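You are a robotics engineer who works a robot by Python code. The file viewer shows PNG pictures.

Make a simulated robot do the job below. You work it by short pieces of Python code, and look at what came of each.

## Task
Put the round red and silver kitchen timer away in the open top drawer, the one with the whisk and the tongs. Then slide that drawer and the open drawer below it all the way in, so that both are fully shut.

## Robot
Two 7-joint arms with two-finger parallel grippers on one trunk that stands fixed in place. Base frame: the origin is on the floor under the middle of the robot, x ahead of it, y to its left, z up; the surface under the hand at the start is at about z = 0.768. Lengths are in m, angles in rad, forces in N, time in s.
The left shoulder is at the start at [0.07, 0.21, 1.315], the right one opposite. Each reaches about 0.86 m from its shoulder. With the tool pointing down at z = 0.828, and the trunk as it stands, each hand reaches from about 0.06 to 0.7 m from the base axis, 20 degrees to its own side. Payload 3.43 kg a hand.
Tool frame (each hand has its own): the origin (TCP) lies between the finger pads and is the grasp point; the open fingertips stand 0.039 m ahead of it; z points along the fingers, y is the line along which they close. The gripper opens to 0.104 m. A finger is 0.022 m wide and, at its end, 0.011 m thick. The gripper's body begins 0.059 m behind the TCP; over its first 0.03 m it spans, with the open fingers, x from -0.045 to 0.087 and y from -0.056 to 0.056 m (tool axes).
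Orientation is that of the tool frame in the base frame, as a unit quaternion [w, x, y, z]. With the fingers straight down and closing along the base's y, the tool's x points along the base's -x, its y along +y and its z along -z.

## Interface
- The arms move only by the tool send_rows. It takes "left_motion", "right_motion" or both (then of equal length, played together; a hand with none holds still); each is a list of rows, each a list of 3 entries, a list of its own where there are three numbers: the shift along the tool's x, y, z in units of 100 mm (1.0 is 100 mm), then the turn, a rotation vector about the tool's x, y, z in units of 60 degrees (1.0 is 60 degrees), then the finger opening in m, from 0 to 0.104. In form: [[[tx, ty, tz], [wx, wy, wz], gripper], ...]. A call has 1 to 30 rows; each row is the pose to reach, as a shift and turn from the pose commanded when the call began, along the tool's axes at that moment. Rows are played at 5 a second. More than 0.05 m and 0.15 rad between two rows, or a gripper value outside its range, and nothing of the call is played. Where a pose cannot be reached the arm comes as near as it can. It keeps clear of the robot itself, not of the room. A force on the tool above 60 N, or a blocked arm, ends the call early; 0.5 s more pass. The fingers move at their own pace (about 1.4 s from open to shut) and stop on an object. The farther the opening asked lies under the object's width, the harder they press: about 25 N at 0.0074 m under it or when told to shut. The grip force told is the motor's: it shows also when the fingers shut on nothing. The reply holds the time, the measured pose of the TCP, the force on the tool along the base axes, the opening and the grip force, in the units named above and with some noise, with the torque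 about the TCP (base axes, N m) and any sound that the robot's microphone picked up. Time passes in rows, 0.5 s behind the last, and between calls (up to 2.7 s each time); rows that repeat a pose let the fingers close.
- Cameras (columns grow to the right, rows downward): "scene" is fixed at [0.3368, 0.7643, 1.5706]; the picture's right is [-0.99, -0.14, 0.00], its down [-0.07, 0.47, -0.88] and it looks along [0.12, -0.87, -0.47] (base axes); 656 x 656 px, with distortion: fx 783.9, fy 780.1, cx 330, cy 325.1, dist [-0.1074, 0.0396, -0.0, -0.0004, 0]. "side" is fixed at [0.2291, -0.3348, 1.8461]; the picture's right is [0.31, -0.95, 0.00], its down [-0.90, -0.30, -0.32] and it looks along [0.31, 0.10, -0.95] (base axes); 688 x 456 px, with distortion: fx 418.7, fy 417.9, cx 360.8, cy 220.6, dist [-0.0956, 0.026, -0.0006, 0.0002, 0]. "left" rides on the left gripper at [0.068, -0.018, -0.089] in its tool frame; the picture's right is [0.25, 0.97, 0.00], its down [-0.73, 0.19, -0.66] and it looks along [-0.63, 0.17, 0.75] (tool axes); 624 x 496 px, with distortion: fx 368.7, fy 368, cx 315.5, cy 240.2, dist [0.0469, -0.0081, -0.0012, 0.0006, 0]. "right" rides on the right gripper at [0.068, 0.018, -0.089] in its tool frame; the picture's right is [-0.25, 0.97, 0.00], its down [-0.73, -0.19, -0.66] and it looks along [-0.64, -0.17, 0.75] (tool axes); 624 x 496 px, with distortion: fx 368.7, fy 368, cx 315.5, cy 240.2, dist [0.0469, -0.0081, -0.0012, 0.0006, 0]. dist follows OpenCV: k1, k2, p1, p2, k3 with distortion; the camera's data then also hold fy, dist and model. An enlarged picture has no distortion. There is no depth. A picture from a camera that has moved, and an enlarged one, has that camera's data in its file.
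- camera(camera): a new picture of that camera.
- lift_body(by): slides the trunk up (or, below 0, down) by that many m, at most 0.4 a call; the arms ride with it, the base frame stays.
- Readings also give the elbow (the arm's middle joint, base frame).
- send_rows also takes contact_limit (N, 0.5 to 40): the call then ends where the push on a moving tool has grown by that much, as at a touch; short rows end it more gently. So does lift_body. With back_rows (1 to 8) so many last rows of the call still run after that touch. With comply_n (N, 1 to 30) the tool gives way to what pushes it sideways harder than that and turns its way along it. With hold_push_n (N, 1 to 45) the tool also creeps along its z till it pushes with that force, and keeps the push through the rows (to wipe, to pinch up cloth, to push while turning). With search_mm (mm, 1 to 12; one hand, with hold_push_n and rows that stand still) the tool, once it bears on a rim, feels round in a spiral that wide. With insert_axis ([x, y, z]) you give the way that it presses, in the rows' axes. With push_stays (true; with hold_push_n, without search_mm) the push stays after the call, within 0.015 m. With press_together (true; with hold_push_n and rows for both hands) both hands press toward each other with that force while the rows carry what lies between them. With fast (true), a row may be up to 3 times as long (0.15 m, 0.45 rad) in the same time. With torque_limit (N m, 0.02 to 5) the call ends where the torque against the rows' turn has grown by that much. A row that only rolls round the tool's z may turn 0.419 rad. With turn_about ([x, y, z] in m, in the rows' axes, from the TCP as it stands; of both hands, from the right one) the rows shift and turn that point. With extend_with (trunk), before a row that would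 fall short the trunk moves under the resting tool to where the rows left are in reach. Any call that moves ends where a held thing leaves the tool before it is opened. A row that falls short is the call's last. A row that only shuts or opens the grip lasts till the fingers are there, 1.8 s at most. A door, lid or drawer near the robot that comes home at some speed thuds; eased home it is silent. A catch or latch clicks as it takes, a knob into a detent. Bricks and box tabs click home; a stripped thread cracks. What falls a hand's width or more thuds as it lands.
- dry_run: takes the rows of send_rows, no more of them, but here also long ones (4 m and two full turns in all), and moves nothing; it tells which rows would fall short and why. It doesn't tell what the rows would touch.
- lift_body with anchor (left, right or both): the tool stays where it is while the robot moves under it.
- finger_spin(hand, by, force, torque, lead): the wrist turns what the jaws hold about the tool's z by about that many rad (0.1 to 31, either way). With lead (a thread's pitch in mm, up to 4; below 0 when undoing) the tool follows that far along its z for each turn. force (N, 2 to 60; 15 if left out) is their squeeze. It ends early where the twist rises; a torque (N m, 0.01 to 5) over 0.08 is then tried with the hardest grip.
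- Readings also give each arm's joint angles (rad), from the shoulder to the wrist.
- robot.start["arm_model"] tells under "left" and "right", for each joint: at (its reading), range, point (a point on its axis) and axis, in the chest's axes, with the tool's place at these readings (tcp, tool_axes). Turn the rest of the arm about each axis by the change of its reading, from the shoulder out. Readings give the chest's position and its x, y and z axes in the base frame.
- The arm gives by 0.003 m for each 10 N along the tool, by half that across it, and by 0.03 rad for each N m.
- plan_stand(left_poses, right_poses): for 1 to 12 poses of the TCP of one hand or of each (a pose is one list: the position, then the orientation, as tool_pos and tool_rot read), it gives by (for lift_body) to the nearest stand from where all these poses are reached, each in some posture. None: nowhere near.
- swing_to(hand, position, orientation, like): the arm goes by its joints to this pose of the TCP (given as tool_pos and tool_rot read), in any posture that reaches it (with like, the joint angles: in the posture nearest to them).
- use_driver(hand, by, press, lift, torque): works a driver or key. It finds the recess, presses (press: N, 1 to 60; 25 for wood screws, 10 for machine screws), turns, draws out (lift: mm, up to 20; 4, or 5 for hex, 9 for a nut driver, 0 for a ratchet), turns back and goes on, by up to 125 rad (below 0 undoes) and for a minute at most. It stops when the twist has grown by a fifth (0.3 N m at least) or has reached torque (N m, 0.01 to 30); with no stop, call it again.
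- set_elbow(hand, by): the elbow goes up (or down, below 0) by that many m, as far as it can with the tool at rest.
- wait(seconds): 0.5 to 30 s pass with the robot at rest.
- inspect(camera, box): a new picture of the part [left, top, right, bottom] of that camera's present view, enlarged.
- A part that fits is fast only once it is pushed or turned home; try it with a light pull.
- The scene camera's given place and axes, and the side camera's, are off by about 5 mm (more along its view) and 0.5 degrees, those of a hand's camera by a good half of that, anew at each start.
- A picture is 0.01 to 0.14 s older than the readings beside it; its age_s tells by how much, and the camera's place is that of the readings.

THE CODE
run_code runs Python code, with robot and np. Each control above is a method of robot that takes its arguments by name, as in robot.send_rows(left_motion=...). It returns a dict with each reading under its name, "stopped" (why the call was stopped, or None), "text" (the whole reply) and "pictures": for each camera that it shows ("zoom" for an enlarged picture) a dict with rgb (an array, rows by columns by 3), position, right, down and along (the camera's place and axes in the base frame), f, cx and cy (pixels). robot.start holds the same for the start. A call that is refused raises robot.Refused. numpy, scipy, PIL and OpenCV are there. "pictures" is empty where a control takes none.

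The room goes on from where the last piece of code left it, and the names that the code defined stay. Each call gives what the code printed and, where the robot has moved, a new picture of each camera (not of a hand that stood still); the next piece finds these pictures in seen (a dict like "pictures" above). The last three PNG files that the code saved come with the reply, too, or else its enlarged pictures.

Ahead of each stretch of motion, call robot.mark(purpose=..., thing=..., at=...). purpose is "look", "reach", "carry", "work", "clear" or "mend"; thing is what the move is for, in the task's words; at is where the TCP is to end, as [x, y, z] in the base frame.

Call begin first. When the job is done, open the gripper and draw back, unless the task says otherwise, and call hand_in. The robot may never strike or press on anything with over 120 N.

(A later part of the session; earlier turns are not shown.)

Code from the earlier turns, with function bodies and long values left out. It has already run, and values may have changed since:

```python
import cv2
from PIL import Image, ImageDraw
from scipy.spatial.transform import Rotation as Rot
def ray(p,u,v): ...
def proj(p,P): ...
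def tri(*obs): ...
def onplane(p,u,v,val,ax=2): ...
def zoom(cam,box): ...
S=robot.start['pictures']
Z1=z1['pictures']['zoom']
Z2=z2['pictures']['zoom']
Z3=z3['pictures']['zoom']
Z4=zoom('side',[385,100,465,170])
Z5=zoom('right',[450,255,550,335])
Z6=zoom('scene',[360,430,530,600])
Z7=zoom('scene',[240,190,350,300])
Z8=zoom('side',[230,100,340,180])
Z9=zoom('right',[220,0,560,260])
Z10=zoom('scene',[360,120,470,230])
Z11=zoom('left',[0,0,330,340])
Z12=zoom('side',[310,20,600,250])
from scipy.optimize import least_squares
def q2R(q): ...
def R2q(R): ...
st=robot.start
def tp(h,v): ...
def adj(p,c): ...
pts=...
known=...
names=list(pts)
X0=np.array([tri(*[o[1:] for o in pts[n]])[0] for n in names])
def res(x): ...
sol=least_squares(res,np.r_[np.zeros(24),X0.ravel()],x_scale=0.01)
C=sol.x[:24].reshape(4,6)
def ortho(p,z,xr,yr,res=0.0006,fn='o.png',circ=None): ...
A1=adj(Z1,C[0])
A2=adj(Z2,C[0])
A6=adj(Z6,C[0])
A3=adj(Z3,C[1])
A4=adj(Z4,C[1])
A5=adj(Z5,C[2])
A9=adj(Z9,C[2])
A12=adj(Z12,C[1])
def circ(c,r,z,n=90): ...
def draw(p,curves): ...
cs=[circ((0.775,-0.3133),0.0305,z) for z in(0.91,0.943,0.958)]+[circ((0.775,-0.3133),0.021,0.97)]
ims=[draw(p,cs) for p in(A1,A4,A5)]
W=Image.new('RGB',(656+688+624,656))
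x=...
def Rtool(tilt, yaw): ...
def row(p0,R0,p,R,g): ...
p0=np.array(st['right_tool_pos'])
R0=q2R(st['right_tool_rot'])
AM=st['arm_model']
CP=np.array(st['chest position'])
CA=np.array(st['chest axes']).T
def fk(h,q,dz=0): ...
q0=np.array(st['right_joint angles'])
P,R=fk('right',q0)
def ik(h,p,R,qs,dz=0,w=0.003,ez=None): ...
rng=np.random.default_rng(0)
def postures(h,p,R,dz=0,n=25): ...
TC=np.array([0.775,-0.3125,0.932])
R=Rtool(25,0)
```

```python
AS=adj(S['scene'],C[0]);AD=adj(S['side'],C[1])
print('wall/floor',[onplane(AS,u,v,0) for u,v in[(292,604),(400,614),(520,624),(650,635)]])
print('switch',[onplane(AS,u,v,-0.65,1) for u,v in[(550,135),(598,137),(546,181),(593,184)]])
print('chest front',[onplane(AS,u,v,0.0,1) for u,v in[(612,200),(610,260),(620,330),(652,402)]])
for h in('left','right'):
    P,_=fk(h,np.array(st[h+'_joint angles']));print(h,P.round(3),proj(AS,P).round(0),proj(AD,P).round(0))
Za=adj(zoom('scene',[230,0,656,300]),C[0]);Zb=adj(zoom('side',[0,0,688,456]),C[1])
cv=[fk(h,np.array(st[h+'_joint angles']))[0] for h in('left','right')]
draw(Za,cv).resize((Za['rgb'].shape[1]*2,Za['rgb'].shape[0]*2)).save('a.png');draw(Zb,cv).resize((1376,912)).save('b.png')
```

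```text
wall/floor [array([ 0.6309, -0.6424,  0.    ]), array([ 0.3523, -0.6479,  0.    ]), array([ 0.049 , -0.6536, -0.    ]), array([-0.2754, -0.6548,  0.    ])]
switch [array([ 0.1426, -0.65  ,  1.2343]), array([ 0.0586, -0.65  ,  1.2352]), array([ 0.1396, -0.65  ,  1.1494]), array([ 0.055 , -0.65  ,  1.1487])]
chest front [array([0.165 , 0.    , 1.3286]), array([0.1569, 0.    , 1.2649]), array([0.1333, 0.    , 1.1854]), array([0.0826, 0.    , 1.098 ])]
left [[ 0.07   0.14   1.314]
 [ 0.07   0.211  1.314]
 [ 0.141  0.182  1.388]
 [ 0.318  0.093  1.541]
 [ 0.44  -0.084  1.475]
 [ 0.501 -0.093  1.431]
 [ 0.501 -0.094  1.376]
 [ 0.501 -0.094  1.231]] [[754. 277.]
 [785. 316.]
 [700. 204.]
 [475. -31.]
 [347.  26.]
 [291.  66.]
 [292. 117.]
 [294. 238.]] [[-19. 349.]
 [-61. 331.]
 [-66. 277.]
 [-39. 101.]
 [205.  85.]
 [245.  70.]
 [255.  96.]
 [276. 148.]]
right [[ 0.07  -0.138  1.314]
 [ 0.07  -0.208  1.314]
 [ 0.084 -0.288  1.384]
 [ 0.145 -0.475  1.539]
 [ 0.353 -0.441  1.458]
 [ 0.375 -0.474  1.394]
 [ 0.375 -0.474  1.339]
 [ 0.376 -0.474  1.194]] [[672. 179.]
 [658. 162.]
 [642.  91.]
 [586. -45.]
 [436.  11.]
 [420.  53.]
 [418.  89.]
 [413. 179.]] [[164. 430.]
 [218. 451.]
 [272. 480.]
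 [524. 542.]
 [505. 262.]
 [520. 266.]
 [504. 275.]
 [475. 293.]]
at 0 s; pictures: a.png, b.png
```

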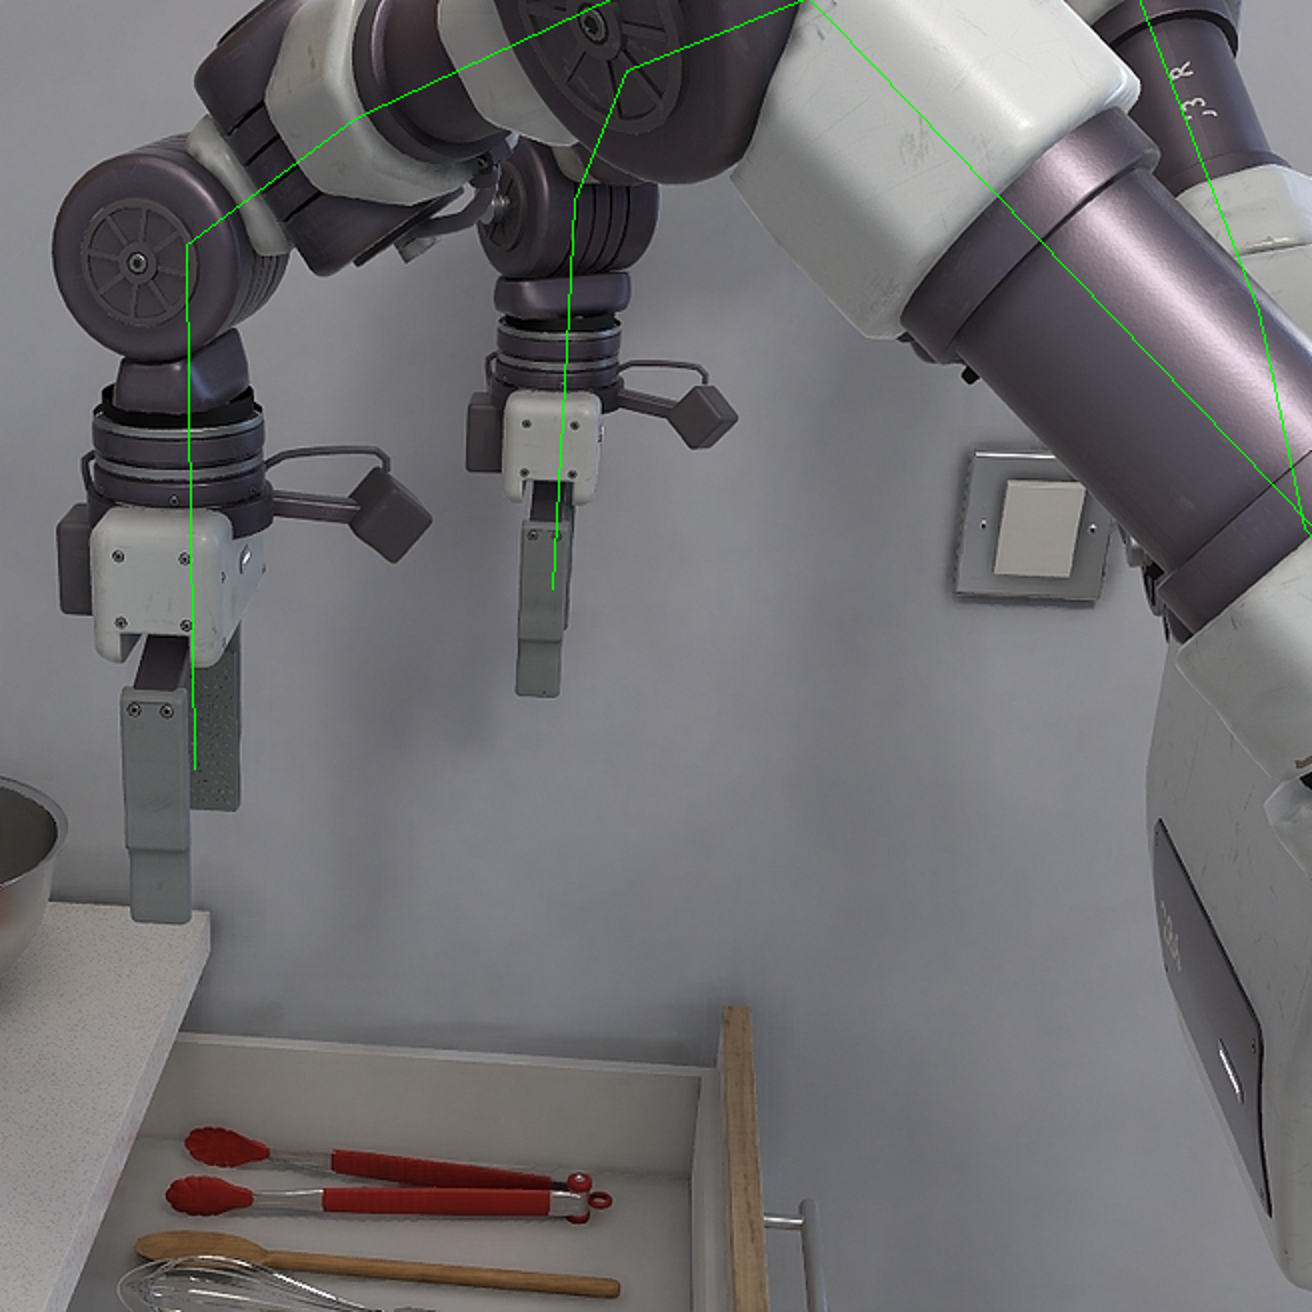

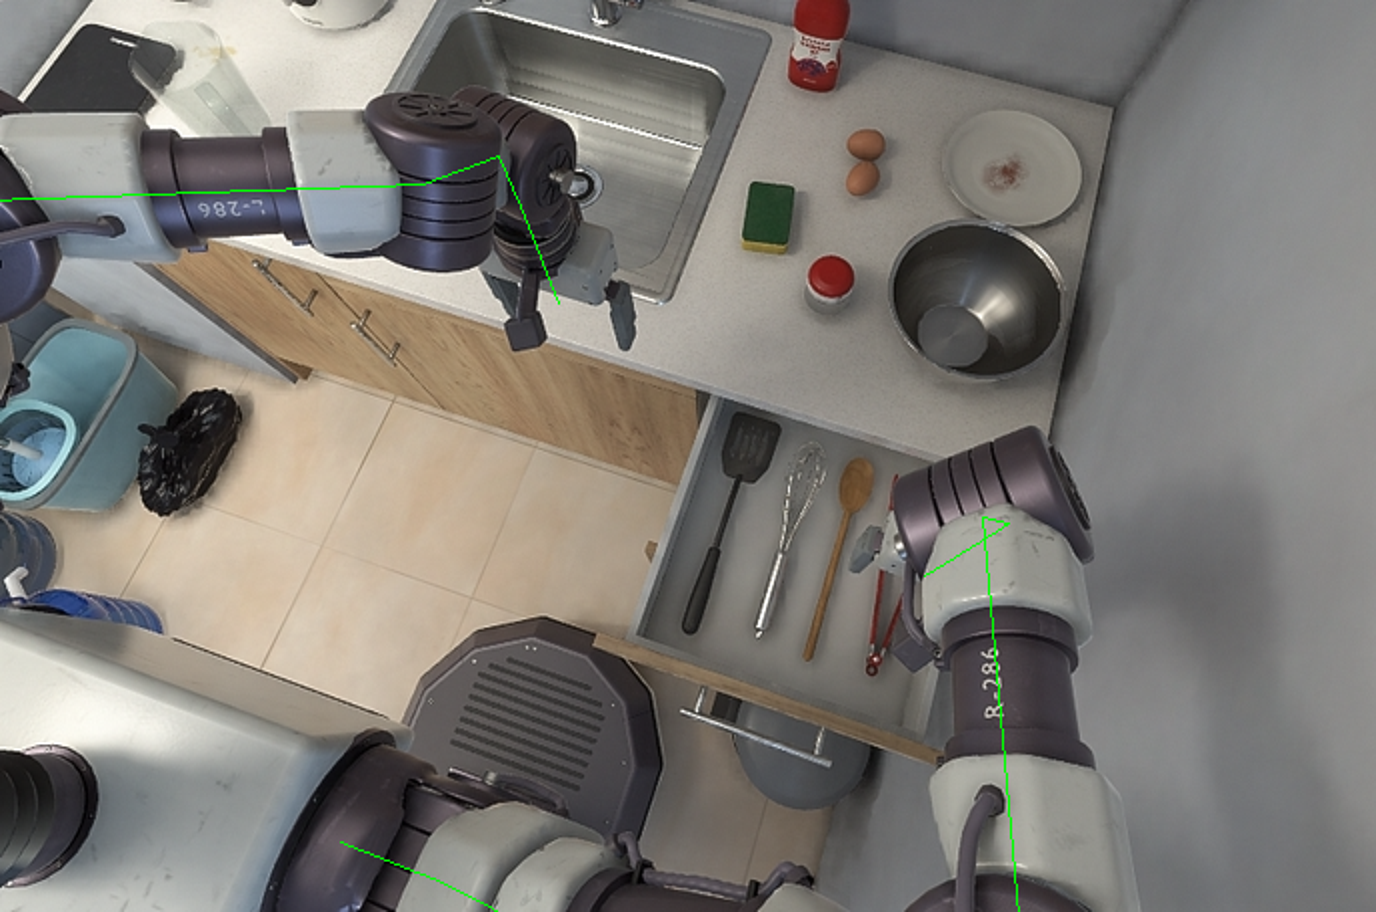

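```python
qs=np.array([-0.94,2.5,0.3,1.2,-0.41,0.11,2.56])
for dz in(-0.2,-0.25,-0.3,-0.35,-0.4):
  for t in(35,45,55):
    for yw in(0,):
        R=Rtool(t,yw);q,e=ik('right',TC-R[:,2]*0.022,R,qs,dz,w=0.0005)
        print(dz,t,yw,round(e,4),q.round(2),fk('right',q,dz)[0][3].round(3))
```

```text
-0.2 35 0 0.0325 [-1.13  2.55  0.82  1.24 -0.66  0.09  2.33] [ 0.356 -0.389  1.226]
-0.2 45 0 0.0116 [-1.13  2.55  0.73  1.32 -0.5  -0.07  2.39] [ 0.356 -0.391  1.224]
-0.2 55 0 0.0008 [-1.13  2.55  0.62  1.41 -0.29 -0.27  2.43] [ 0.356 -0.393  1.221]
-0.25 35 0 0.0264 [-1.13  2.55  1.    1.16 -0.85  0.11  2.22] [ 0.356 -0.387  1.18 ]
-0.25 45 0 0.0 [-1.13  2.55  0.92  1.23 -0.68 -0.02  2.3 ] [ 0.356 -0.388  1.179]
-0.25 55 0 0.0 [-1.04  2.54  0.64  1.42 -0.37 -0.21  2.44] [ 0.344 -0.394  1.197]
-0.3 35 0 0.0282 [-1.13  2.55  1.19  1.07 -1.02  0.08  2.1 ] [ 0.355 -0.384  1.136]
-0.3 45 0 0.0 [-1.1   2.55  1.05  1.17 -0.83  0.01  2.22] [ 0.352 -0.386  1.141]
-0.3 55 0 0.0 [-0.96  2.54  0.69  1.4  -0.47 -0.14  2.43] [ 0.333 -0.394  1.168]
-0.35 35 0 0.0367 [-1.13  2.55  1.39  1.   -1.18  0.02  2.  ] [ 0.354 -0.383  1.091]
-0.35 45 0 0.0028 [-1.13  2.55  1.33  1.05 -1.05 -0.04  2.05] [ 0.354 -0.383  1.09 ]
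-0.35 55 0 0.0 [-0.9   2.55  0.75  1.35 -0.57 -0.06  2.41] [ 0.324 -0.391  1.136]
-0.4 35 0 0.0504 [-1.1   2.55  1.49  0.96 -1.27 -0.02  1.94] [ 0.348 -0.383  1.054]
-0.4 45 0 0.015 [-1.13  2.55  1.54  0.98 -1.19 -0.11  1.94] [ 0.352 -0.383  1.045]
-0.4 55 0 0.0 [-0.88  2.55  0.89  1.26 -0.71  0.01  2.32] [ 0.32  -0.388  1.094]
at 0 s; pictures: none, as the robot has not moved
```

```python
FL=Rot.from_euler('z',180,degrees=True).as_matrix()
def branch(p,R,dz,n=14):
    out=[]
    for i in range(n):
        qs=np.array([rng.uniform(-1.1,.3),rng.uniform(1.9,2.5),rng.uniform(-.8,.8),rng.uniform(1,2.4),rng.uniform(-1,1),rng.uniform(-1,1),rng.uniform(-3,3)])
        q,e=ik('right',p,R,qs,dz,w=0.0005)
        if e<0.002 and q[1]>1.6: out.append((fk('right',q,dz)[0][3].round(3),q.round(2)))
    out.sort(key=lambda a:-a[0][1])
    if not out: print('   none')
    for o in out[:1]+out[-1:]: print('  ',*o)
dz=-0.28
PL=np.array([0.455,-0.313,0.797])
for yw in(0,45,60,75,90):
    R=Rtool(52,yw);print('place',yw);branch(PL-R[:,2]*0.022,R,dz)
for nm,tip,t,yw,d in[('top start',[0.18,-0.45,0.803],0,0,dz),('top start',[0.18,-0.42,0.803],20,70,dz),('top start',[0.18,-0.45,0.803],15,30,dz),('top end',[0.585,-0.42,0.803],45,0,dz),('low start',[0.33,-0.42,0.657],20,0,dz),('low end',[0.585,-0.42,0.657],45,0,dz),('low start',[0.33,-0.42,0.657],35,0,dz-.14),('low end',[0.585,-0.42,0.657],45,0,dz-.14)]:
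    R=Rtool(t,yw);print(nm,t,yw,d);branch(np.array(tip)-R[:,2]*0.028,R,d)
```

```text
place 0
   none
place 45
   [ 0.141 -0.541  1.14 ] [-0.36  1.95 -0.33  2.17  0.1   0.12  1.4 ]
   [ 0.093 -0.564  1.056] [ 0.18  1.66 -0.52  2.17 -0.36  0.11  1.34]
place 60
   [ 0.242 -0.478  1.191] [-0.71  2.32 -0.45  1.99  0.68  0.39  1.43]
   [ 0.116 -0.562  1.05 ] [-0.62  1.65  0.34  2.   -0.49  0.42  1.14]
place 75
   [ 0.287 -0.45   1.18 ] [-0.88  2.43 -0.46  1.79  0.92  0.63  1.46]
   [ 0.16  -0.552  1.069] [-0.94  1.79  0.61  1.82 -0.52  0.7   0.95]
place 90
   [ 0.263 -0.482  1.156] [-0.87  2.27 -0.12  1.65  0.47  0.96  1.22]
   [ 0.21  -0.534  1.076] [-1.13  1.93  0.78  1.63 -0.68  0.93  0.67]
top start 0 0 -0.28
   none
top start 20 70 -0.28
   [ 0.118 -0.432  1.308] [-0.14  2.55 -1.29  2.4   0.19  0.41  0.64]
   [-0.007 -0.47   1.264] [ 0.37  2.4  -1.16  2.4  -0.41  0.42  0.68]
top start 15 30 -0.28
   [ 0.062 -0.432  1.312] [ 0.05  2.55 -1.35  2.47  0.07  0.18  1.25]
   [-0.    -0.446  1.29 ] [ 0.3   2.49 -1.28  2.47 -0.22  0.18  1.29]
top end 45 0 -0.28
   [ 0.286 -0.415  1.228] [-0.74  2.55 -0.29  1.95  0.28 -0.33  2.44]
   [ 0.193 -0.537  1.098] [-0.91  1.91  0.64  1.94 -0.56 -0.36  2.1 ]
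low start 20 0 -0.28
   [ 0.266 -0.477  1.162] [-0.88  2.33 -0.55  2.31  0.32 -0.48  2.08]
   [ 0.1   -0.562  1.072] [-0.1   1.73 -0.56  2.31 -0.63 -0.48  2.05]
low end 45 0 -0.28
   none
low start 35 0 -0.42000000000000004
   none
low end 45 0 -0.42000000000000004
   [ 0.287 -0.42   1.083] [-0.75  2.53 -0.27  1.95  0.27 -0.34  2.43]
   [ 0.194 -0.537  0.954] [-0.94  1.91  0.66  1.94 -0.55 -0.37  2.09]
at 0 s; pictures: none, as the robot has not moved
```

```python
from scipy.spatial.transform import Slerp
def bar_pose(bar,t,yw):
    R=Rtool(t,yw);return np.array(bar)+R[:,0]*0.017-R[:,2]*0.025,R
def sim(keys,q,h='right',n=5):
    for (nm,pa,Ra,da),(nb,pb,Rb,db) in zip(keys[:-1],keys[1:]):
        sl=Slerp([0,1],Rot.from_matrix([Ra,Rb]));em=0
        for s in np.linspace(0,1,n+1)[1:]:
            q,e=ik(h,np.array(pa)*(1-s)+np.array(pb)*s,sl(s).as_matrix(),q,da*(1-s)+db*s,w=0.002);em=max(em,e)
        P=fk(h,q,db)[0];print(nb,round(em,4),q.round(2),'elbow',P[3].round(2),'j5',P[4].round(2),'wr',P[5].round(2))
D=-0.34;RG=Rtool(52,0);RP=Rtool(52,70)
G=np.array([0.775,-0.3125,0.94])-RG[:,2]*0.022;Pp=np.array([0.455,-0.313,0.797])-RP[:,2]*0.022
keys=[('s',p0,R0,0),('low',p0,R0,D),('pre',G-RG[:,2]*0.09,RG,D),('g',G,RG,D),('lift',G+[-0.03,0,0.06],RG,D),('mid',[0.55,-0.32,1.0],Rtool(52,30),D),('above',Pp+[0,0,0.12],RP,D),('place',Pp,RP,D),('up',Pp+[-0.02,-0.03,0.1],RP,D),
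('over',[0.2,-0.44,0.94],Rtool(22,40),D),('h0',*bar_pose([0.185,-0.46,0.803],20,25),D),('h0b',*bar_pose([0.3,-0.46,0.803],25,10),D),('h1',*bar_pose([0.6,-0.46,0.803],30,0),D),('back',*bar_pose([0.33,-0.46,0.78],25,10),D),('l0',*bar_pose([0.33,-0.46,0.657],25,0),D),('l1',*bar_pose([0.6,-0.46,0.657],30,0),D)]
sim(keys,q0)
pl0=np.array(st['left_tool_pos']);Rl0=q2R(st['left_tool_rot'])
for yw in(0,20,40,-20):
    print(yw,robot.dry_run(left_motion=[row(pl0,Rl0,[0.43,0.25,1.26],Rtool(0,yw),0.104)])['text'])
```

```text
low 0.1165 [ 0.05  2.55  0.12  1.47 -1.45  0.98  1.72] elbow [ 0.09 -0.4   1.27] j5 [ 0.3  -0.41  1.34] wr [ 0.32 -0.47  1.3 ]
pre 0.0572 [-0.71  2.44  0.83  1.56 -0.8  -0.03  2.44] elbow [ 0.27 -0.42  1.18] j5 [ 0.47 -0.31  1.18] wr [ 0.53 -0.31  1.13]
g 0.0 [-0.94  2.55  0.84  1.29 -0.66 -0.01  2.35] elbow [ 0.33 -0.39  1.14] j5 [ 0.54 -0.31  1.12] wr [ 0.6  -0.31  1.08]
lift 0.0 [-0.8   2.53  0.86  1.35 -0.77  0.05  2.37] elbow [ 0.3  -0.4   1.17] j5 [ 0.51 -0.31  1.18] wr [ 0.57 -0.31  1.14]
mid 0.0 [-0.47  1.98  0.84  1.92 -0.81  0.25  1.96] elbow [ 0.16 -0.52  1.11] j5 [ 0.35 -0.41  1.16] wr [ 0.41 -0.4   1.12]
above 0.0 [-0.44  1.77  0.73  1.87 -0.92  0.81  1.21] elbow [ 0.13 -0.55  1.05] j5 [ 0.34 -0.49  1.1 ] wr [ 0.4  -0.48  1.05]
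place 0.0 [-0.67  1.71  0.6   1.91 -0.69  0.65  1.07] elbow [ 0.13 -0.56  1.01] j5 [ 0.35 -0.5   0.99] wr [ 0.4  -0.48  0.93]
up 0.0 [-0.4   1.67  0.73  1.84 -1.1   0.81  1.05] elbow [ 0.11 -0.56  1.02] j5 [ 0.32 -0.51  1.09] wr [ 0.38 -0.51  1.03]
over 0.0001 [ 0.95  2.4  -0.56  2.3  -1.18  0.85  1.32] elbow [-0.12 -0.46  1.14] j5 [ 0.1  -0.45  1.18] wr [ 0.14 -0.49  1.12]
h0 0.0 [ 1.2   2.41 -1.08  2.43 -1.15  0.45  1.38] elbow [-0.15 -0.47  1.08] j5 [ 0.07 -0.48  1.07] wr [ 0.1  -0.5   1.01]
h0b 0.0 [ 1.12  2.1  -0.95  2.41 -1.12  0.2   1.89] elbow [-0.06 -0.53  1.06] j5 [ 0.15 -0.47  1.06] wr [ 0.19 -0.48  1.  ]
h1 0.0002 [ 1.64  1.19 -1.36  1.57 -1.37 -0.16  1.92] elbow [ 0.23 -0.53  0.99] j5 [ 0.44 -0.47  1.06] wr [ 0.47 -0.46  0.99]
back 0.0 [ 1.68  1.89 -1.3   2.36 -1.44  0.11  1.91] elbow [-0.01 -0.56  0.97] j5 [ 0.19 -0.48  1.04] wr [ 0.22 -0.48  0.98]
l0 0.0 [ 1.59  1.89 -1.84  2.33 -0.98 -0.34  1.9 ] elbow [-0.01 -0.56  0.96] j5 [ 0.2  -0.48  0.92] wr [ 0.22 -0.46  0.85]
l1 0.0 [ 1.57  1.19 -1.83  1.58 -0.82 -0.19  1.91] elbow [ 0.23 -0.53  0.97] j5 [ 0.44 -0.47  0.91] wr [ 0.47 -0.46  0.84]
0 left hand would fall short: row 1 (row 1: joint 3, 7 at its end (1 is at the shoulder); short by 0.156 m and 0.0 rad; another posture of the arm reaches the last pose; with extend_with the robot looks for a place from which the rows are in reach)
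20 left hand would fall short: row 1 (row 1: joint 3, 7 at its end (1 is at the shoulder); short by 0.041 m and 0.035 rad; another posture of the arm reaches the last pose; with extend_with the robot looks for a place from which the rows are in reach)
40 every row is in reach
-20 left hand would fall short: row 1 (row 1: joint 3, 7 at its end (1 is at the shoulder); short by 0.219 m and 0.227 rad; another posture of the arm reaches the last pose; with extend_with the robot looks for a place from which the rows are in reach)
at 0 s; pictures: scene, side
```

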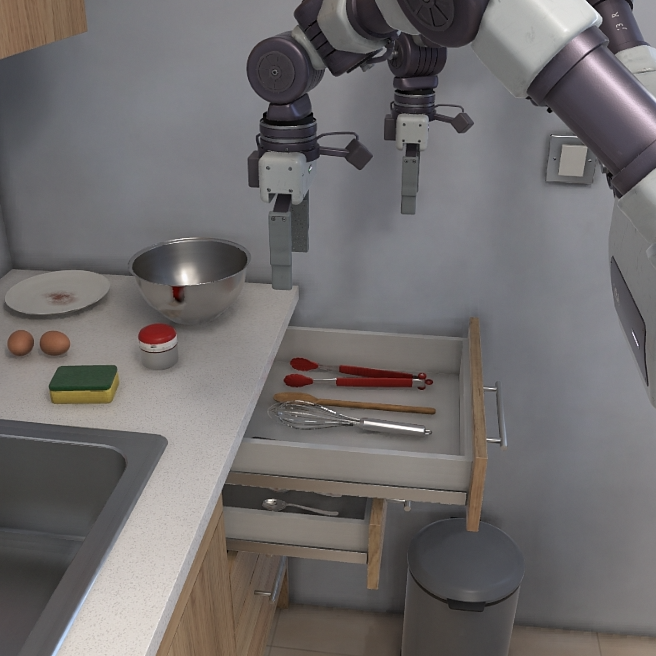

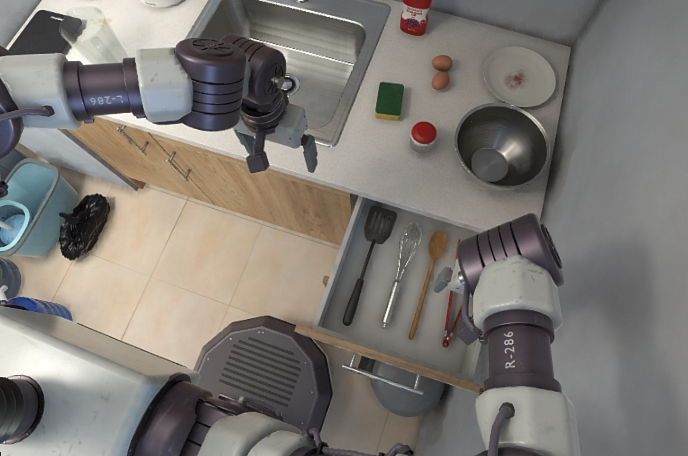

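```python
P,_=fk('left',np.array(st['left_joint angles']));E=P[3];ax=CA@np.array(AM['left']['axis'][3])
u=np.cross(ax,[0,0,1]);u/=np.linalg.norm(u);v=np.cross(ax,u);t=np.linspace(0,2*np.pi,60)[:,None]
cv=[E+ax*h+r*(np.cos(t)*u+np.sin(t)*v) for h,r in[(0.06,0.052),(-0.06,0.052),(0.06,0.003)]]
Zc=adj(zoom('scene',[380,0,580,130]),C[0]);draw(Zc,cv).save('a.png')
def path(keys,g0,g1,step=0.035,rstep=0.12,n=None,ease=True,gspan=(0,1)):
    # smooth spline through (pos,R) keys -> list of poses
    from scipy.interpolate import PchipInterpolator
    Ps=np.array([k[0] for k in keys],float);Rs=Rot.from_matrix([k[1] for k in keys])
    d=[max(np.linalg.norm(Ps[i+1]-Ps[i])/step,(Rs[i].inv()*Rs[i+1]).magnitude()/rstep,1e-3) for i in range(len(keys)-1)]
    s=np.r_[0,np.cumsum(d)];n=n or int(np.ceil(s[-1]))+(2 if ease else 0)
    w=np.ones(n)
    if ease and n>=5: w[0]=w[-1]=0.35;w[1]=w[-2]=0.7
    ss=np.clip(np.cumsum(w)/w.sum()*s[-1],0,s[-1]);f=PchipInterpolator(s,Ps);sl=Slerp(s,Rs)
    return [(f(a),sl(a).as_matrix(),g0+(g1-g0)*np.clip((a/s[-1]-gspan[0])/(gspan[1]-gspan[0]),0,1)) for a in ss]
def rows(cur,ps): return [row(np.array(cur[0]),cur[1],*p) for p in ps]
for back in(0.10,0.13,0.16):
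    pre=G-RG[:,2]*back
    pr=path([(p0,R0),(pre,RG)],0.104,0.09);pl=path([(pl0,Rl0),([0.42,0.25,1.229],Rtool(0,50))],0.104,0.104,n=len(pr))
    r=robot.dry_run(right_motion=rows((p0,R0),pr),left_motion=rows((pl0,Rl0),pl));print(back,pre,len(pr),r['text'])
    sim([('s',p0,R0,0),('pre',pre,RG,0),('low',pre,RG,D)],q0)
print(r.keys())
```

```text
0.1 [ 0.67886269 -0.3125      1.0151107 ] 13 right hand would fall short: row 12, 13 (row 12: joint 1, 2 at its end (1 is at the shoulder); short by 0.011 m and 0.017 rad; another posture of the arm reaches the last pose; with extend_with the robot looks for a place from which the rows are in reach)
pre 0.0344 [-1.13  2.55  0.28  1.72 -0.   -0.5   2.49] elbow [ 0.35 -0.4   1.41] j5 [ 0.47 -0.35  1.23] wr [ 0.51 -0.32  1.17]
low 0.0 [-0.57  2.55  0.54  1.61 -0.6   0.05  2.57] elbow [ 0.25 -0.39  1.22] j5 [ 0.46 -0.31  1.18] wr [ 0.52 -0.31  1.14]
0.13 [ 0.65522237 -0.3125      1.03358054] 13 every row is in reach
pre 0.0084 [-1.13  2.55  0.28  1.77 -0.01 -0.57  2.49] elbow [ 0.35 -0.4   1.41] j5 [ 0.47 -0.34  1.23] wr [ 0.49 -0.32  1.16]
low 0.0 [-0.47  2.55  0.5   1.68 -0.6   0.07  2.6 ] elbow [ 0.23 -0.4   1.23] j5 [ 0.44 -0.31  1.2 ] wr [ 0.5  -0.31  1.16]
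0.16 [ 0.63158204 -0.3125      1.05205039] 12 every row is in reach
pre 0.0 [-1.13  2.41  0.44  1.87 -0.13 -0.63  2.39] elbow [ 0.33 -0.44  1.4 ] j5 [ 0.45 -0.34  1.24] wr [ 0.47 -0.31  1.17]
low 0.0 [-0.39  2.52  0.51  1.74 -0.66  0.08  2.61] elbow [ 0.21 -0.4   1.24] j5 [ 0.41 -0.31  1.22] wr [ 0.47 -0.31  1.17]
dict_keys(['stopped', 'text', 'every row is in reach', 'pictures'])
at 0 s; pictures: scene, side, a.png
```

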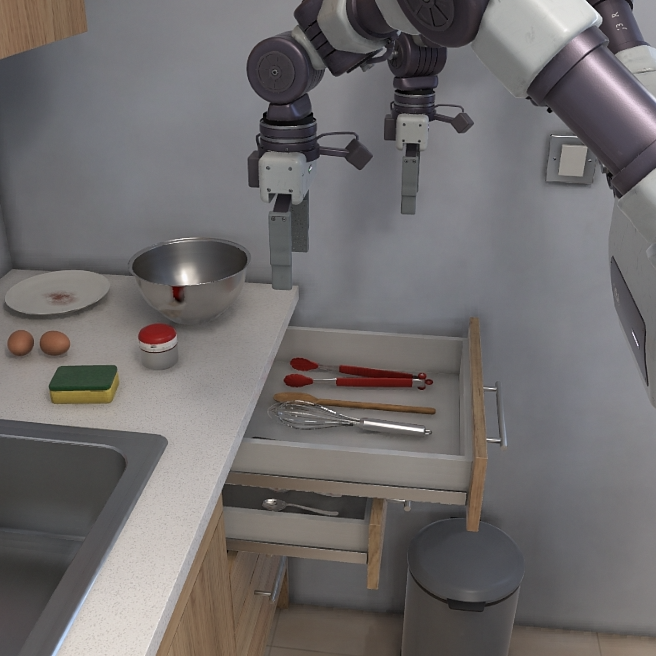

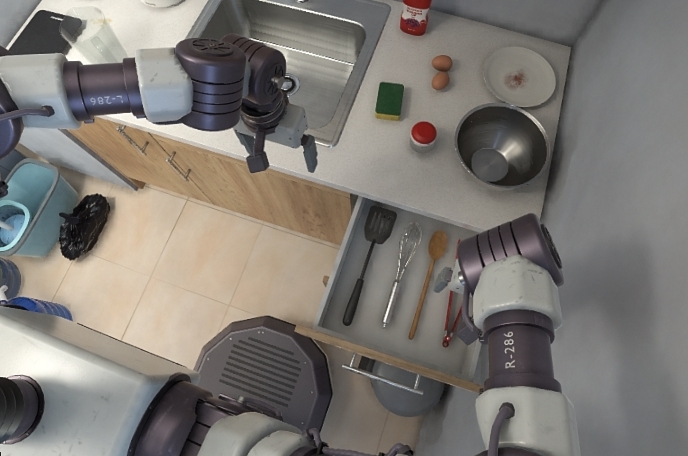

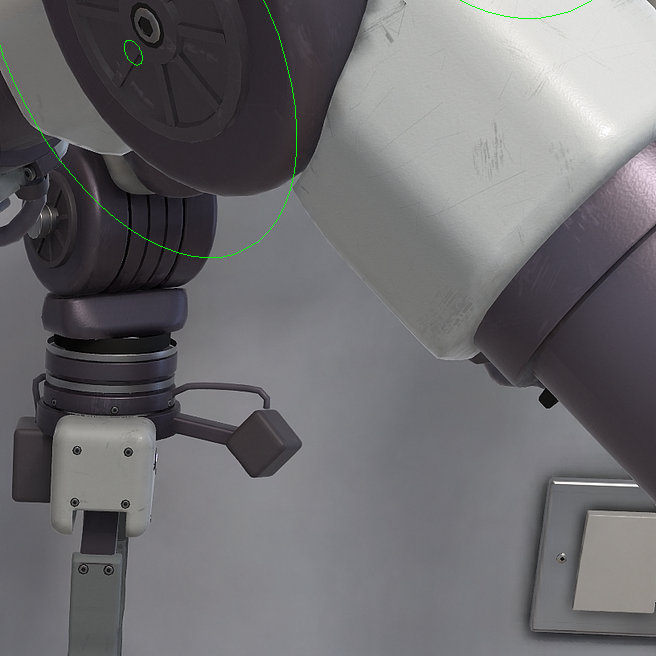

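```python
def show(r):
    for k in['stopped','clock','right_tool_pos','right_tool_rot','right_contact_force','right_torque','right_grip_width','right_grip_force','right_joint angles','right_elbow','left_tool_pos','chest position']: print(k,r.get(k))
    for k in r:
        if 'sound' in k or 'heard' in k: print(k,r[k])
pre=G-RG[:,2]*0.14
pr=path([(p0,R0),(pre,RG)],0.104,0.09);pl=path([(pl0,Rl0),([0.42,0.25,1.229],Rtool(0,50))],0.104,0.104,n=len(pr))
robot.mark(purpose='reach',thing='kitchen timer',at=[float(a) for a in pre])
r=robot.send_rows(right_motion=rows((p0,R0),pr),left_motion=rows((pl0,Rl0),pl));print(r['text'])
cur=(pre,RG)
if r['stopped'] is None and np.linalg.norm(np.array(r['right_tool_pos'])-pre)<0.01:
    r=robot.lift_body(by=float(1.314+D-r['chest position'][2]),anchor='right');print(r['text'])
```

```text
clock: 3.6
left_tool_pos: [0.4185, 0.2509, 1.2294]
left_tool_rot: [-0.001, -0.42, 0.908, -0.003]
left_contact_force: [0.7, -0.4, -0.6]
left_torque: [0.0, 0.01, 0.01]
left_grip_width: 0.1042
left_grip_force: 0.1
left_joint angles: [2.541, 0.712, -2.253, 2.136, -1.211, 0.592, -2.557]
left_elbow: [0.2459, 0.4207, 1.5393]
right_tool_pos: [0.6472, -0.3128, 1.0404]
right_tool_rot: [0.439, -0.002, 0.898, 0.0]
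right_contact_force: [0.7, -0.4, -0.2]
right_torque: [0.01, 0.0, -0.03]
right_grip_width: 0.0902
right_grip_force: 0.1
right_joint angles: [-1.152, 2.463, 0.387, 1.817, -0.07, -0.621, 2.414]
right_elbow: [0.3394, -0.4264, 1.407]
left joints allow a turn about the tool's z of: [0.349, -5.585]
right joints allow a turn about the tool's z of: [0.524, -5.411]
trunk travel left (down, up): [-0.81, 0.13]
chest position: [0.0054, -0.0, 1.3146]
chest axes: [[1.0, 0.0001, -0.0038], [-0.0001, 1.0, 0.0002], [0.0038, -0.0002, 1.0]]
clock: 9.2
left_tool_pos: [0.4187, 0.2516, 0.8892]
left_tool_rot: [-0.001, -0.42, 0.908, -0.004]
left_contact_force: [0.6, -0.3, -0.3]
left_torque: [0.02, 0.0, 0.02]
left_grip_width: 0.1042
left_grip_force: 0.0
left_joint angles: [2.539, 0.709, -2.258, 2.129, -1.211, 0.592, -2.564]
left_elbow: [0.2458, 0.4224, 1.1998]
right_tool_pos: [0.6452, -0.3133, 1.0414]
right_tool_rot: [0.439, -0.001, 0.898, -0.001]
right_contact_force: [0.3, -1.0, -0.7]
right_torque: [0.02, 0.01, 0.0]
right_grip_width: 0.0902
right_grip_force: 0.1
right_joint angles: [-0.41, 2.557, 0.452, 1.726, -0.578, 0.077, 2.627]
right_elbow: [0.2167, -0.3918, 1.243]
trunk travel left (down, up): [-0.469, 0.471]
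chest position: [0.0029, 0.0013, 0.9766]
chest axes: [[1.0, 0.0, -0.0034], [0.0, 1.0, 0.0], [0.0034, 0.0, 1.0]]
at 9 s; pictures: scene, right, left, side
```

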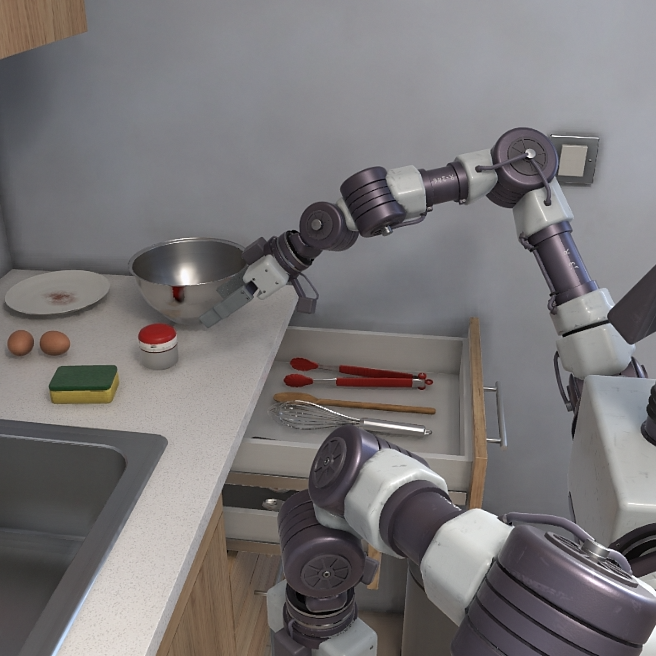

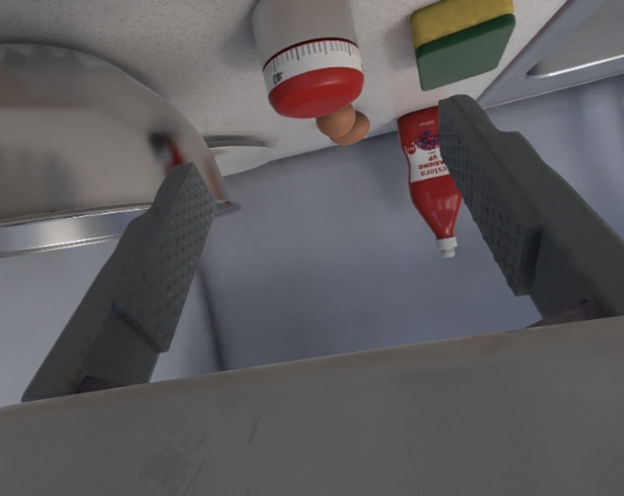

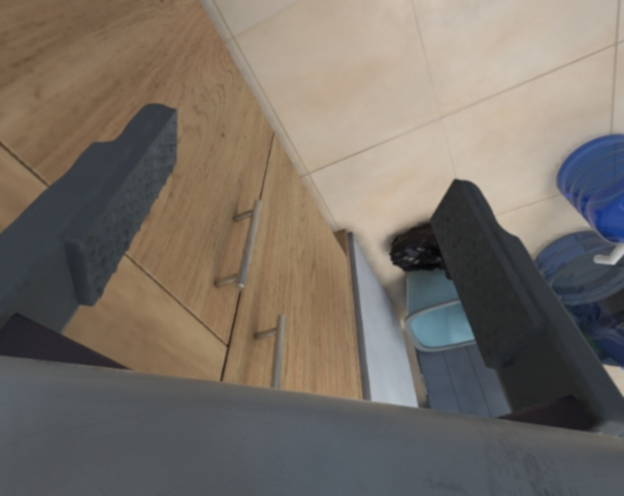

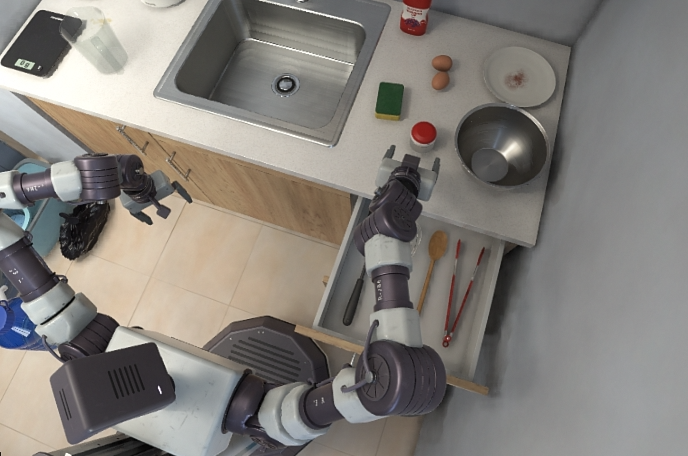

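```python
H=seen['right'];pc=np.array(r['right_tool_pos']);Rc=q2R(r['right_tool_rot'])
def adjh(p,Rc):
    M=Rc@R0.T;return adj(p,np.r_[M@C[2,:3],M@C[2,3:]])
def fingers(p,R,w): return [p+np.array([[.011,s*w/2,-.02],[.011,s*w/2,.039],[-.011,s*w/2,.039],[-.011,s*w/2,-.02]])@R.T for s in(1,-1)]
def timer(c,z0): return [circ(c,0.0315,z0+z) for z in(0,0.032,0.048)]+[circ(c,0.021,z0+0.06)]
cs=timer((0.775,-0.3125),0.911)+fingers(pc,Rc,0.09)
W=Image.new('RGB',(1872,496));W.paste(draw(H,cs),(0,0));W.paste(draw(adjh(H,Rc),cs),(624,0));W.paste(draw(S['right'],fingers(p0,R0,0.104)),(1248,0));W.save('a.png')
Zd=adj(zoom('scene',[120,190,350,390]),C[0]);draw(Zd,cs).save('b.png')
cur=(pc,RG)
ps=path([cur,(G,RG)],0.09,0.09,step=0.025)
print(robot.dry_run(right_motion=rows(cur,ps))['text'])
```

```text
every row is in reach
at 9 s; pictures: scene, side, a.png, b.png
```

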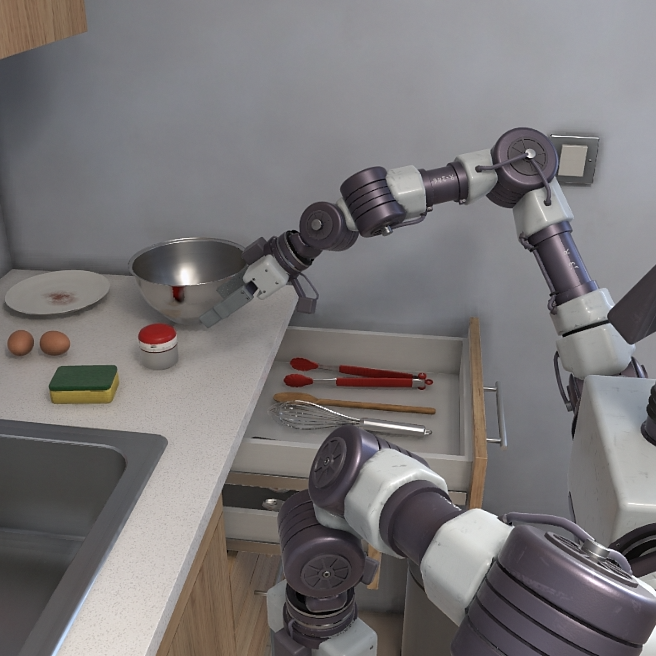

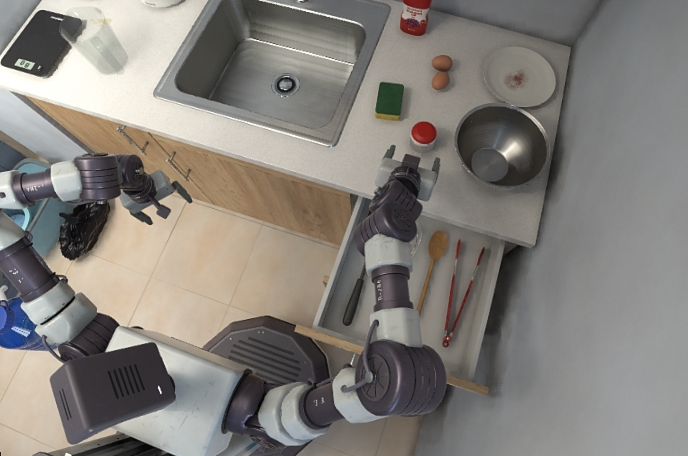

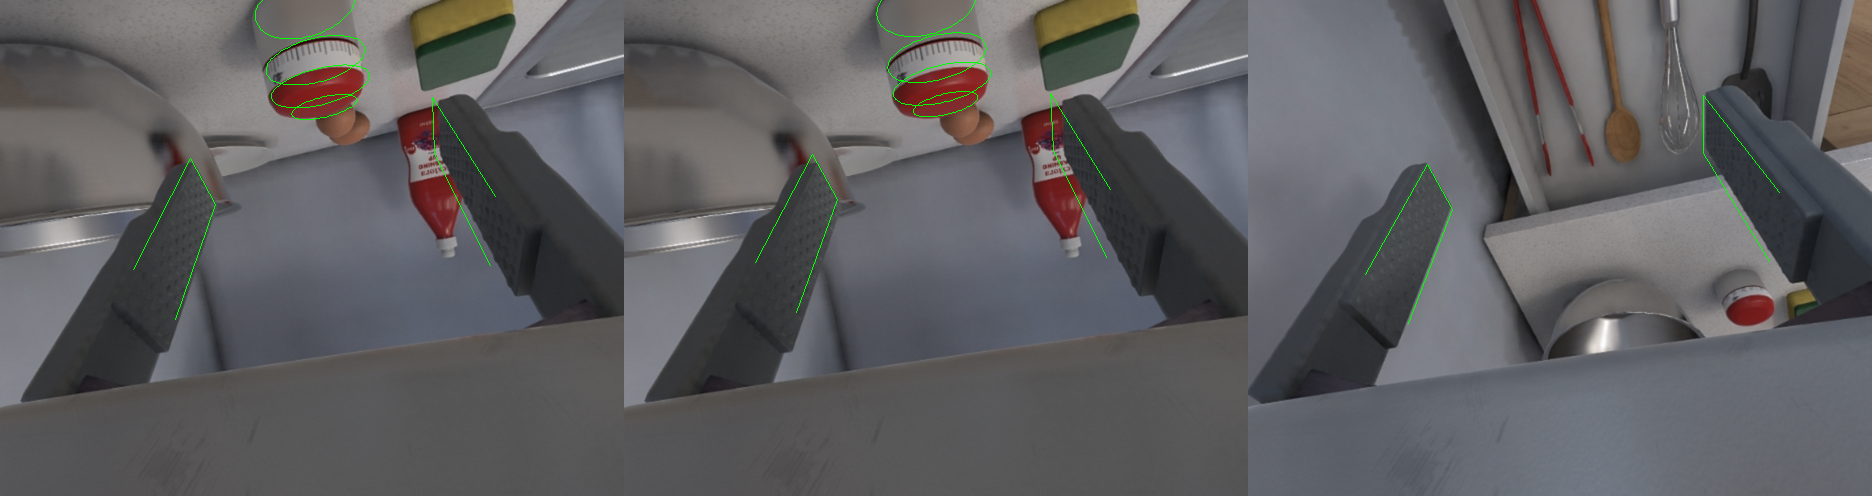

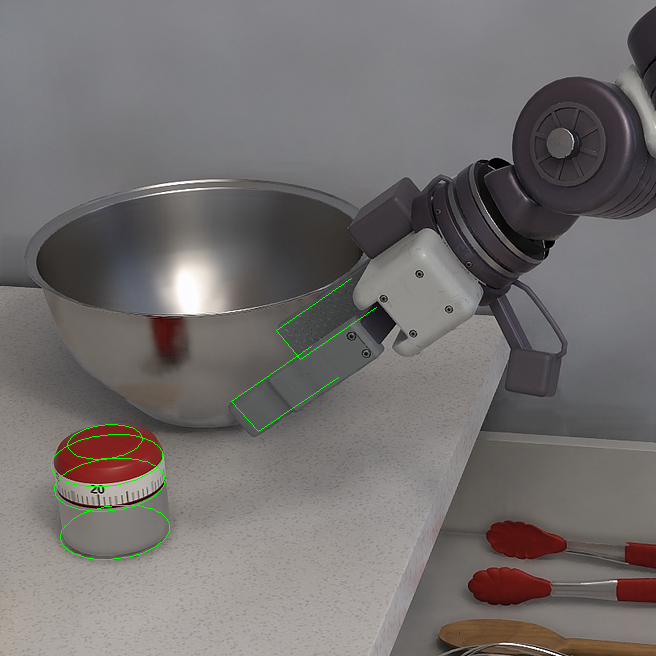

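```python
print('camera lowest rel TCP',onplane(Zd,530,395,-0.281,1)-pc)
G=np.array([0.775,-0.3128,0.939])-RG[:,2]*0.022
ps=path([cur,(G,RG)],0.09,0.083,step=0.025,gspan=(0,0.4))
robot.mark(purpose='reach',thing='kitchen timer',at=[float(a) for a in G])
r=robot.send_rows(right_motion=rows(cur,ps+[(G,RG,0.05)]));print(r['text'])
cur=(G,RG)
Zd=adj(zoom('scene',[110,250,300,420]),C[0]);draw(Zd,timer((0.775,-0.3125),0.911)).save('b.png')
```

```text
camera lowest rel TCP [-0.124   0.0323 -0.0058]
clock: 12.1
left_tool_pos: [0.4188, 0.2517, 0.8889]
left_tool_rot: [-0.001, -0.42, 0.908, -0.004]
left_contact_force: [-0.1, 0.1, -0.5]
left_torque: [-0.02, -0.01, -0.04]
left_grip_width: 0.1042
left_grip_force: 0.1
left_joint angles: [2.545, 0.71, -2.257, 2.129, -1.213, 0.595, -2.564]
left_elbow: [0.2435, 0.4209, 1.2018]
right_tool_pos: [0.7578, -0.311, 0.9528]
right_tool_rot: [0.437, -0.001, 0.9, -0.001]
right_contact_force: [0.8, 0.2, 0.9]
right_torque: [0.02, -0.01, -0.03]
right_grip_width: 0.0618
right_grip_force: 25.0
right_joint angles: [-0.922, 2.552, 0.822, 1.306, -0.656, -0.005, 2.368]
right_elbow: [0.3261, -0.3897, 1.1428]
right joints allow a turn about the tool's z of: [0.873, -5.236]
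trunk travel left (down, up): [-0.469, 0.471]
chest position: [0.003, -0.0001, 0.9743]
chest axes: [[1.0, 0.0, -0.0041], [0.0, 1.0, 0.0001], [0.0041, -0.0001, 1.0]]
at 12 s; pictures: scene, right, side, b.png
```

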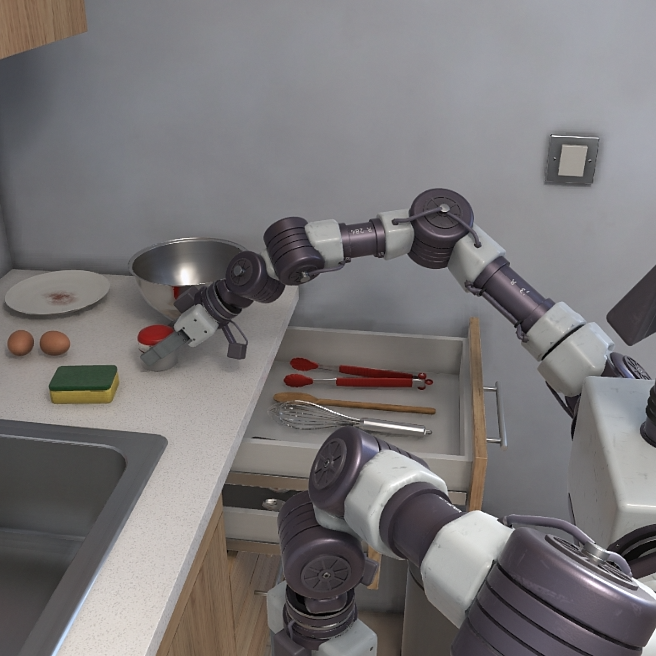

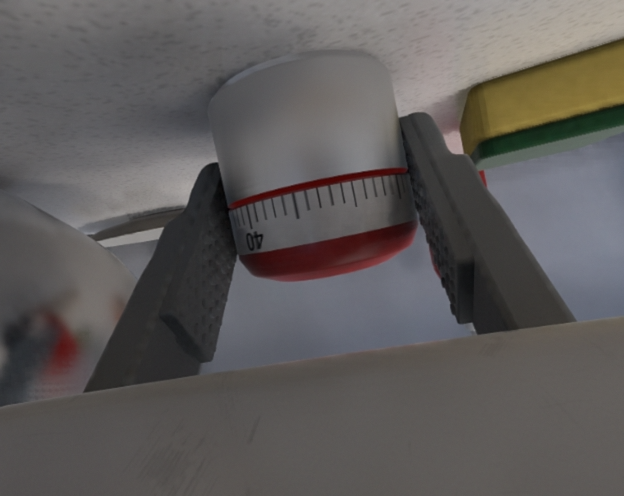

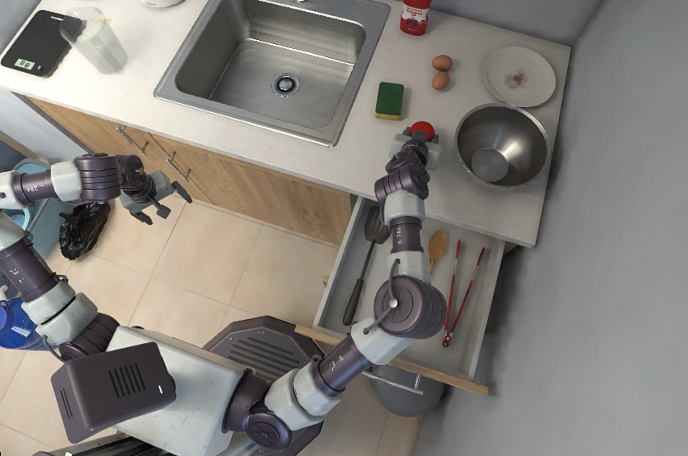

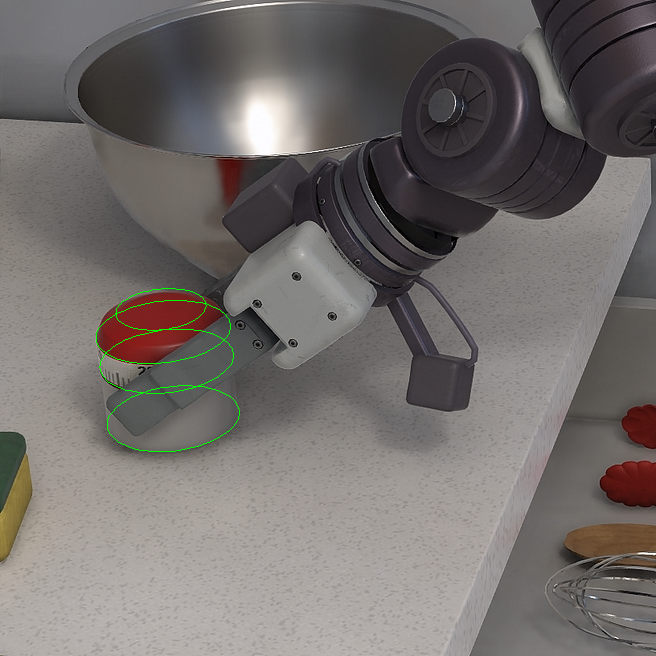

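```python
def tpose(x,y,zb,yw):
    R=Rtool(52,yw);return np.array([x,y,zb+0.028])-R[:,2]*0.022,R
above=tpose(0.442,-0.3122,0.815,88)
ps=path([cur,tpose(0.748,-0.312,0.948,0),tpose(0.62,-0.305,0.955,25),tpose(0.50,-0.305,0.925,68),above],0.05,0.05,step=0.035,rstep=0.12)
dr=robot.dry_run(right_motion=rows(cur,ps+[(*tpose(0.442,-0.3122,0.768,88),0.05)]));print(len(ps),dr['text'])
sim([('a',*cur,D)]+[(str(i),p[0],p[1],D) for i,p in enumerate(ps[::-3][::-1])],np.array(r['right_joint angles']),n=2)
if dr['text'].startswith('every row'):
    robot.mark(purpose='carry',thing='kitchen timer',at=[float(a) for a in tpose(0.442,-0.3122,0.768,88)[0]])
    r=robot.send_rows(right_motion=rows(cur,ps));show(r);cur=above
    Zd=adj(zoom('scene',[260,310,440,460]),C[0]);draw(Zd,timer((0.442,-0.3122),0.815)).save('b.png')
    Ze=adj(zoom('side',[320,200,470,340]),C[1]);draw(Ze,timer((0.442,-0.3122),0.815)).save('a.png')
```

```text
17 every row is in reach
0 0.0 [-0.85  2.53  0.83  1.35 -0.71  0.02  2.38] elbow [ 0.31 -0.39  1.16] j5 [ 0.52 -0.31  1.15] wr [ 0.58 -0.31  1.11]
1 0.0 [-0.64  2.22  0.82  1.72 -0.69  0.11  2.14] elbow [ 0.23 -0.48  1.15] j5 [ 0.43 -0.37  1.16] wr [ 0.49 -0.36  1.12]
2 0.0 [-0.52  2.02  0.8   1.82 -0.71  0.39  1.83] elbow [ 0.17 -0.52  1.11] j5 [ 0.38 -0.43  1.15] wr [ 0.44 -0.41  1.12]
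3 0.0 [-0.48  1.94  0.75  1.77 -0.73  0.71  1.5 ] elbow [ 0.16 -0.53  1.09] j5 [ 0.37 -0.46  1.14] wr [ 0.43 -0.45  1.1 ]
4 0.0 [-0.5   1.92  0.64  1.75 -0.77  0.95  1.14] elbow [ 0.16 -0.54  1.08] j5 [ 0.37 -0.48  1.1 ] wr [ 0.43 -0.48  1.06]
5 0.0 [-0.62  1.92  0.51  1.75 -0.73  1.01  0.85] elbow [ 0.17 -0.54  1.07] j5 [ 0.39 -0.49  1.04] wr [ 0.44 -0.49  0.98]
stopped None
clock 15.9
right_tool_pos [0.4412, -0.3274, 0.8553]
right_tool_rot [0.314, -0.625, 0.647, 0.303]
right_contact_force [-0.5, -0.1, -2.4]
right_torque [-0.02, 0.0, -0.03]
right_grip_width 0.0618
right_grip_force 25.1
right_joint angles [-0.59, 1.915, 0.497, 1.77, -0.726, 1.004, 0.867]
right_elbow [0.1648, -0.5388, 1.0701]
left_tool_pos [0.4182, 0.2519, 0.8894]
chest position [0.0028, 0.0, 0.9733]
at 16 s; pictures: scene, right, side, b.png, a.png
```

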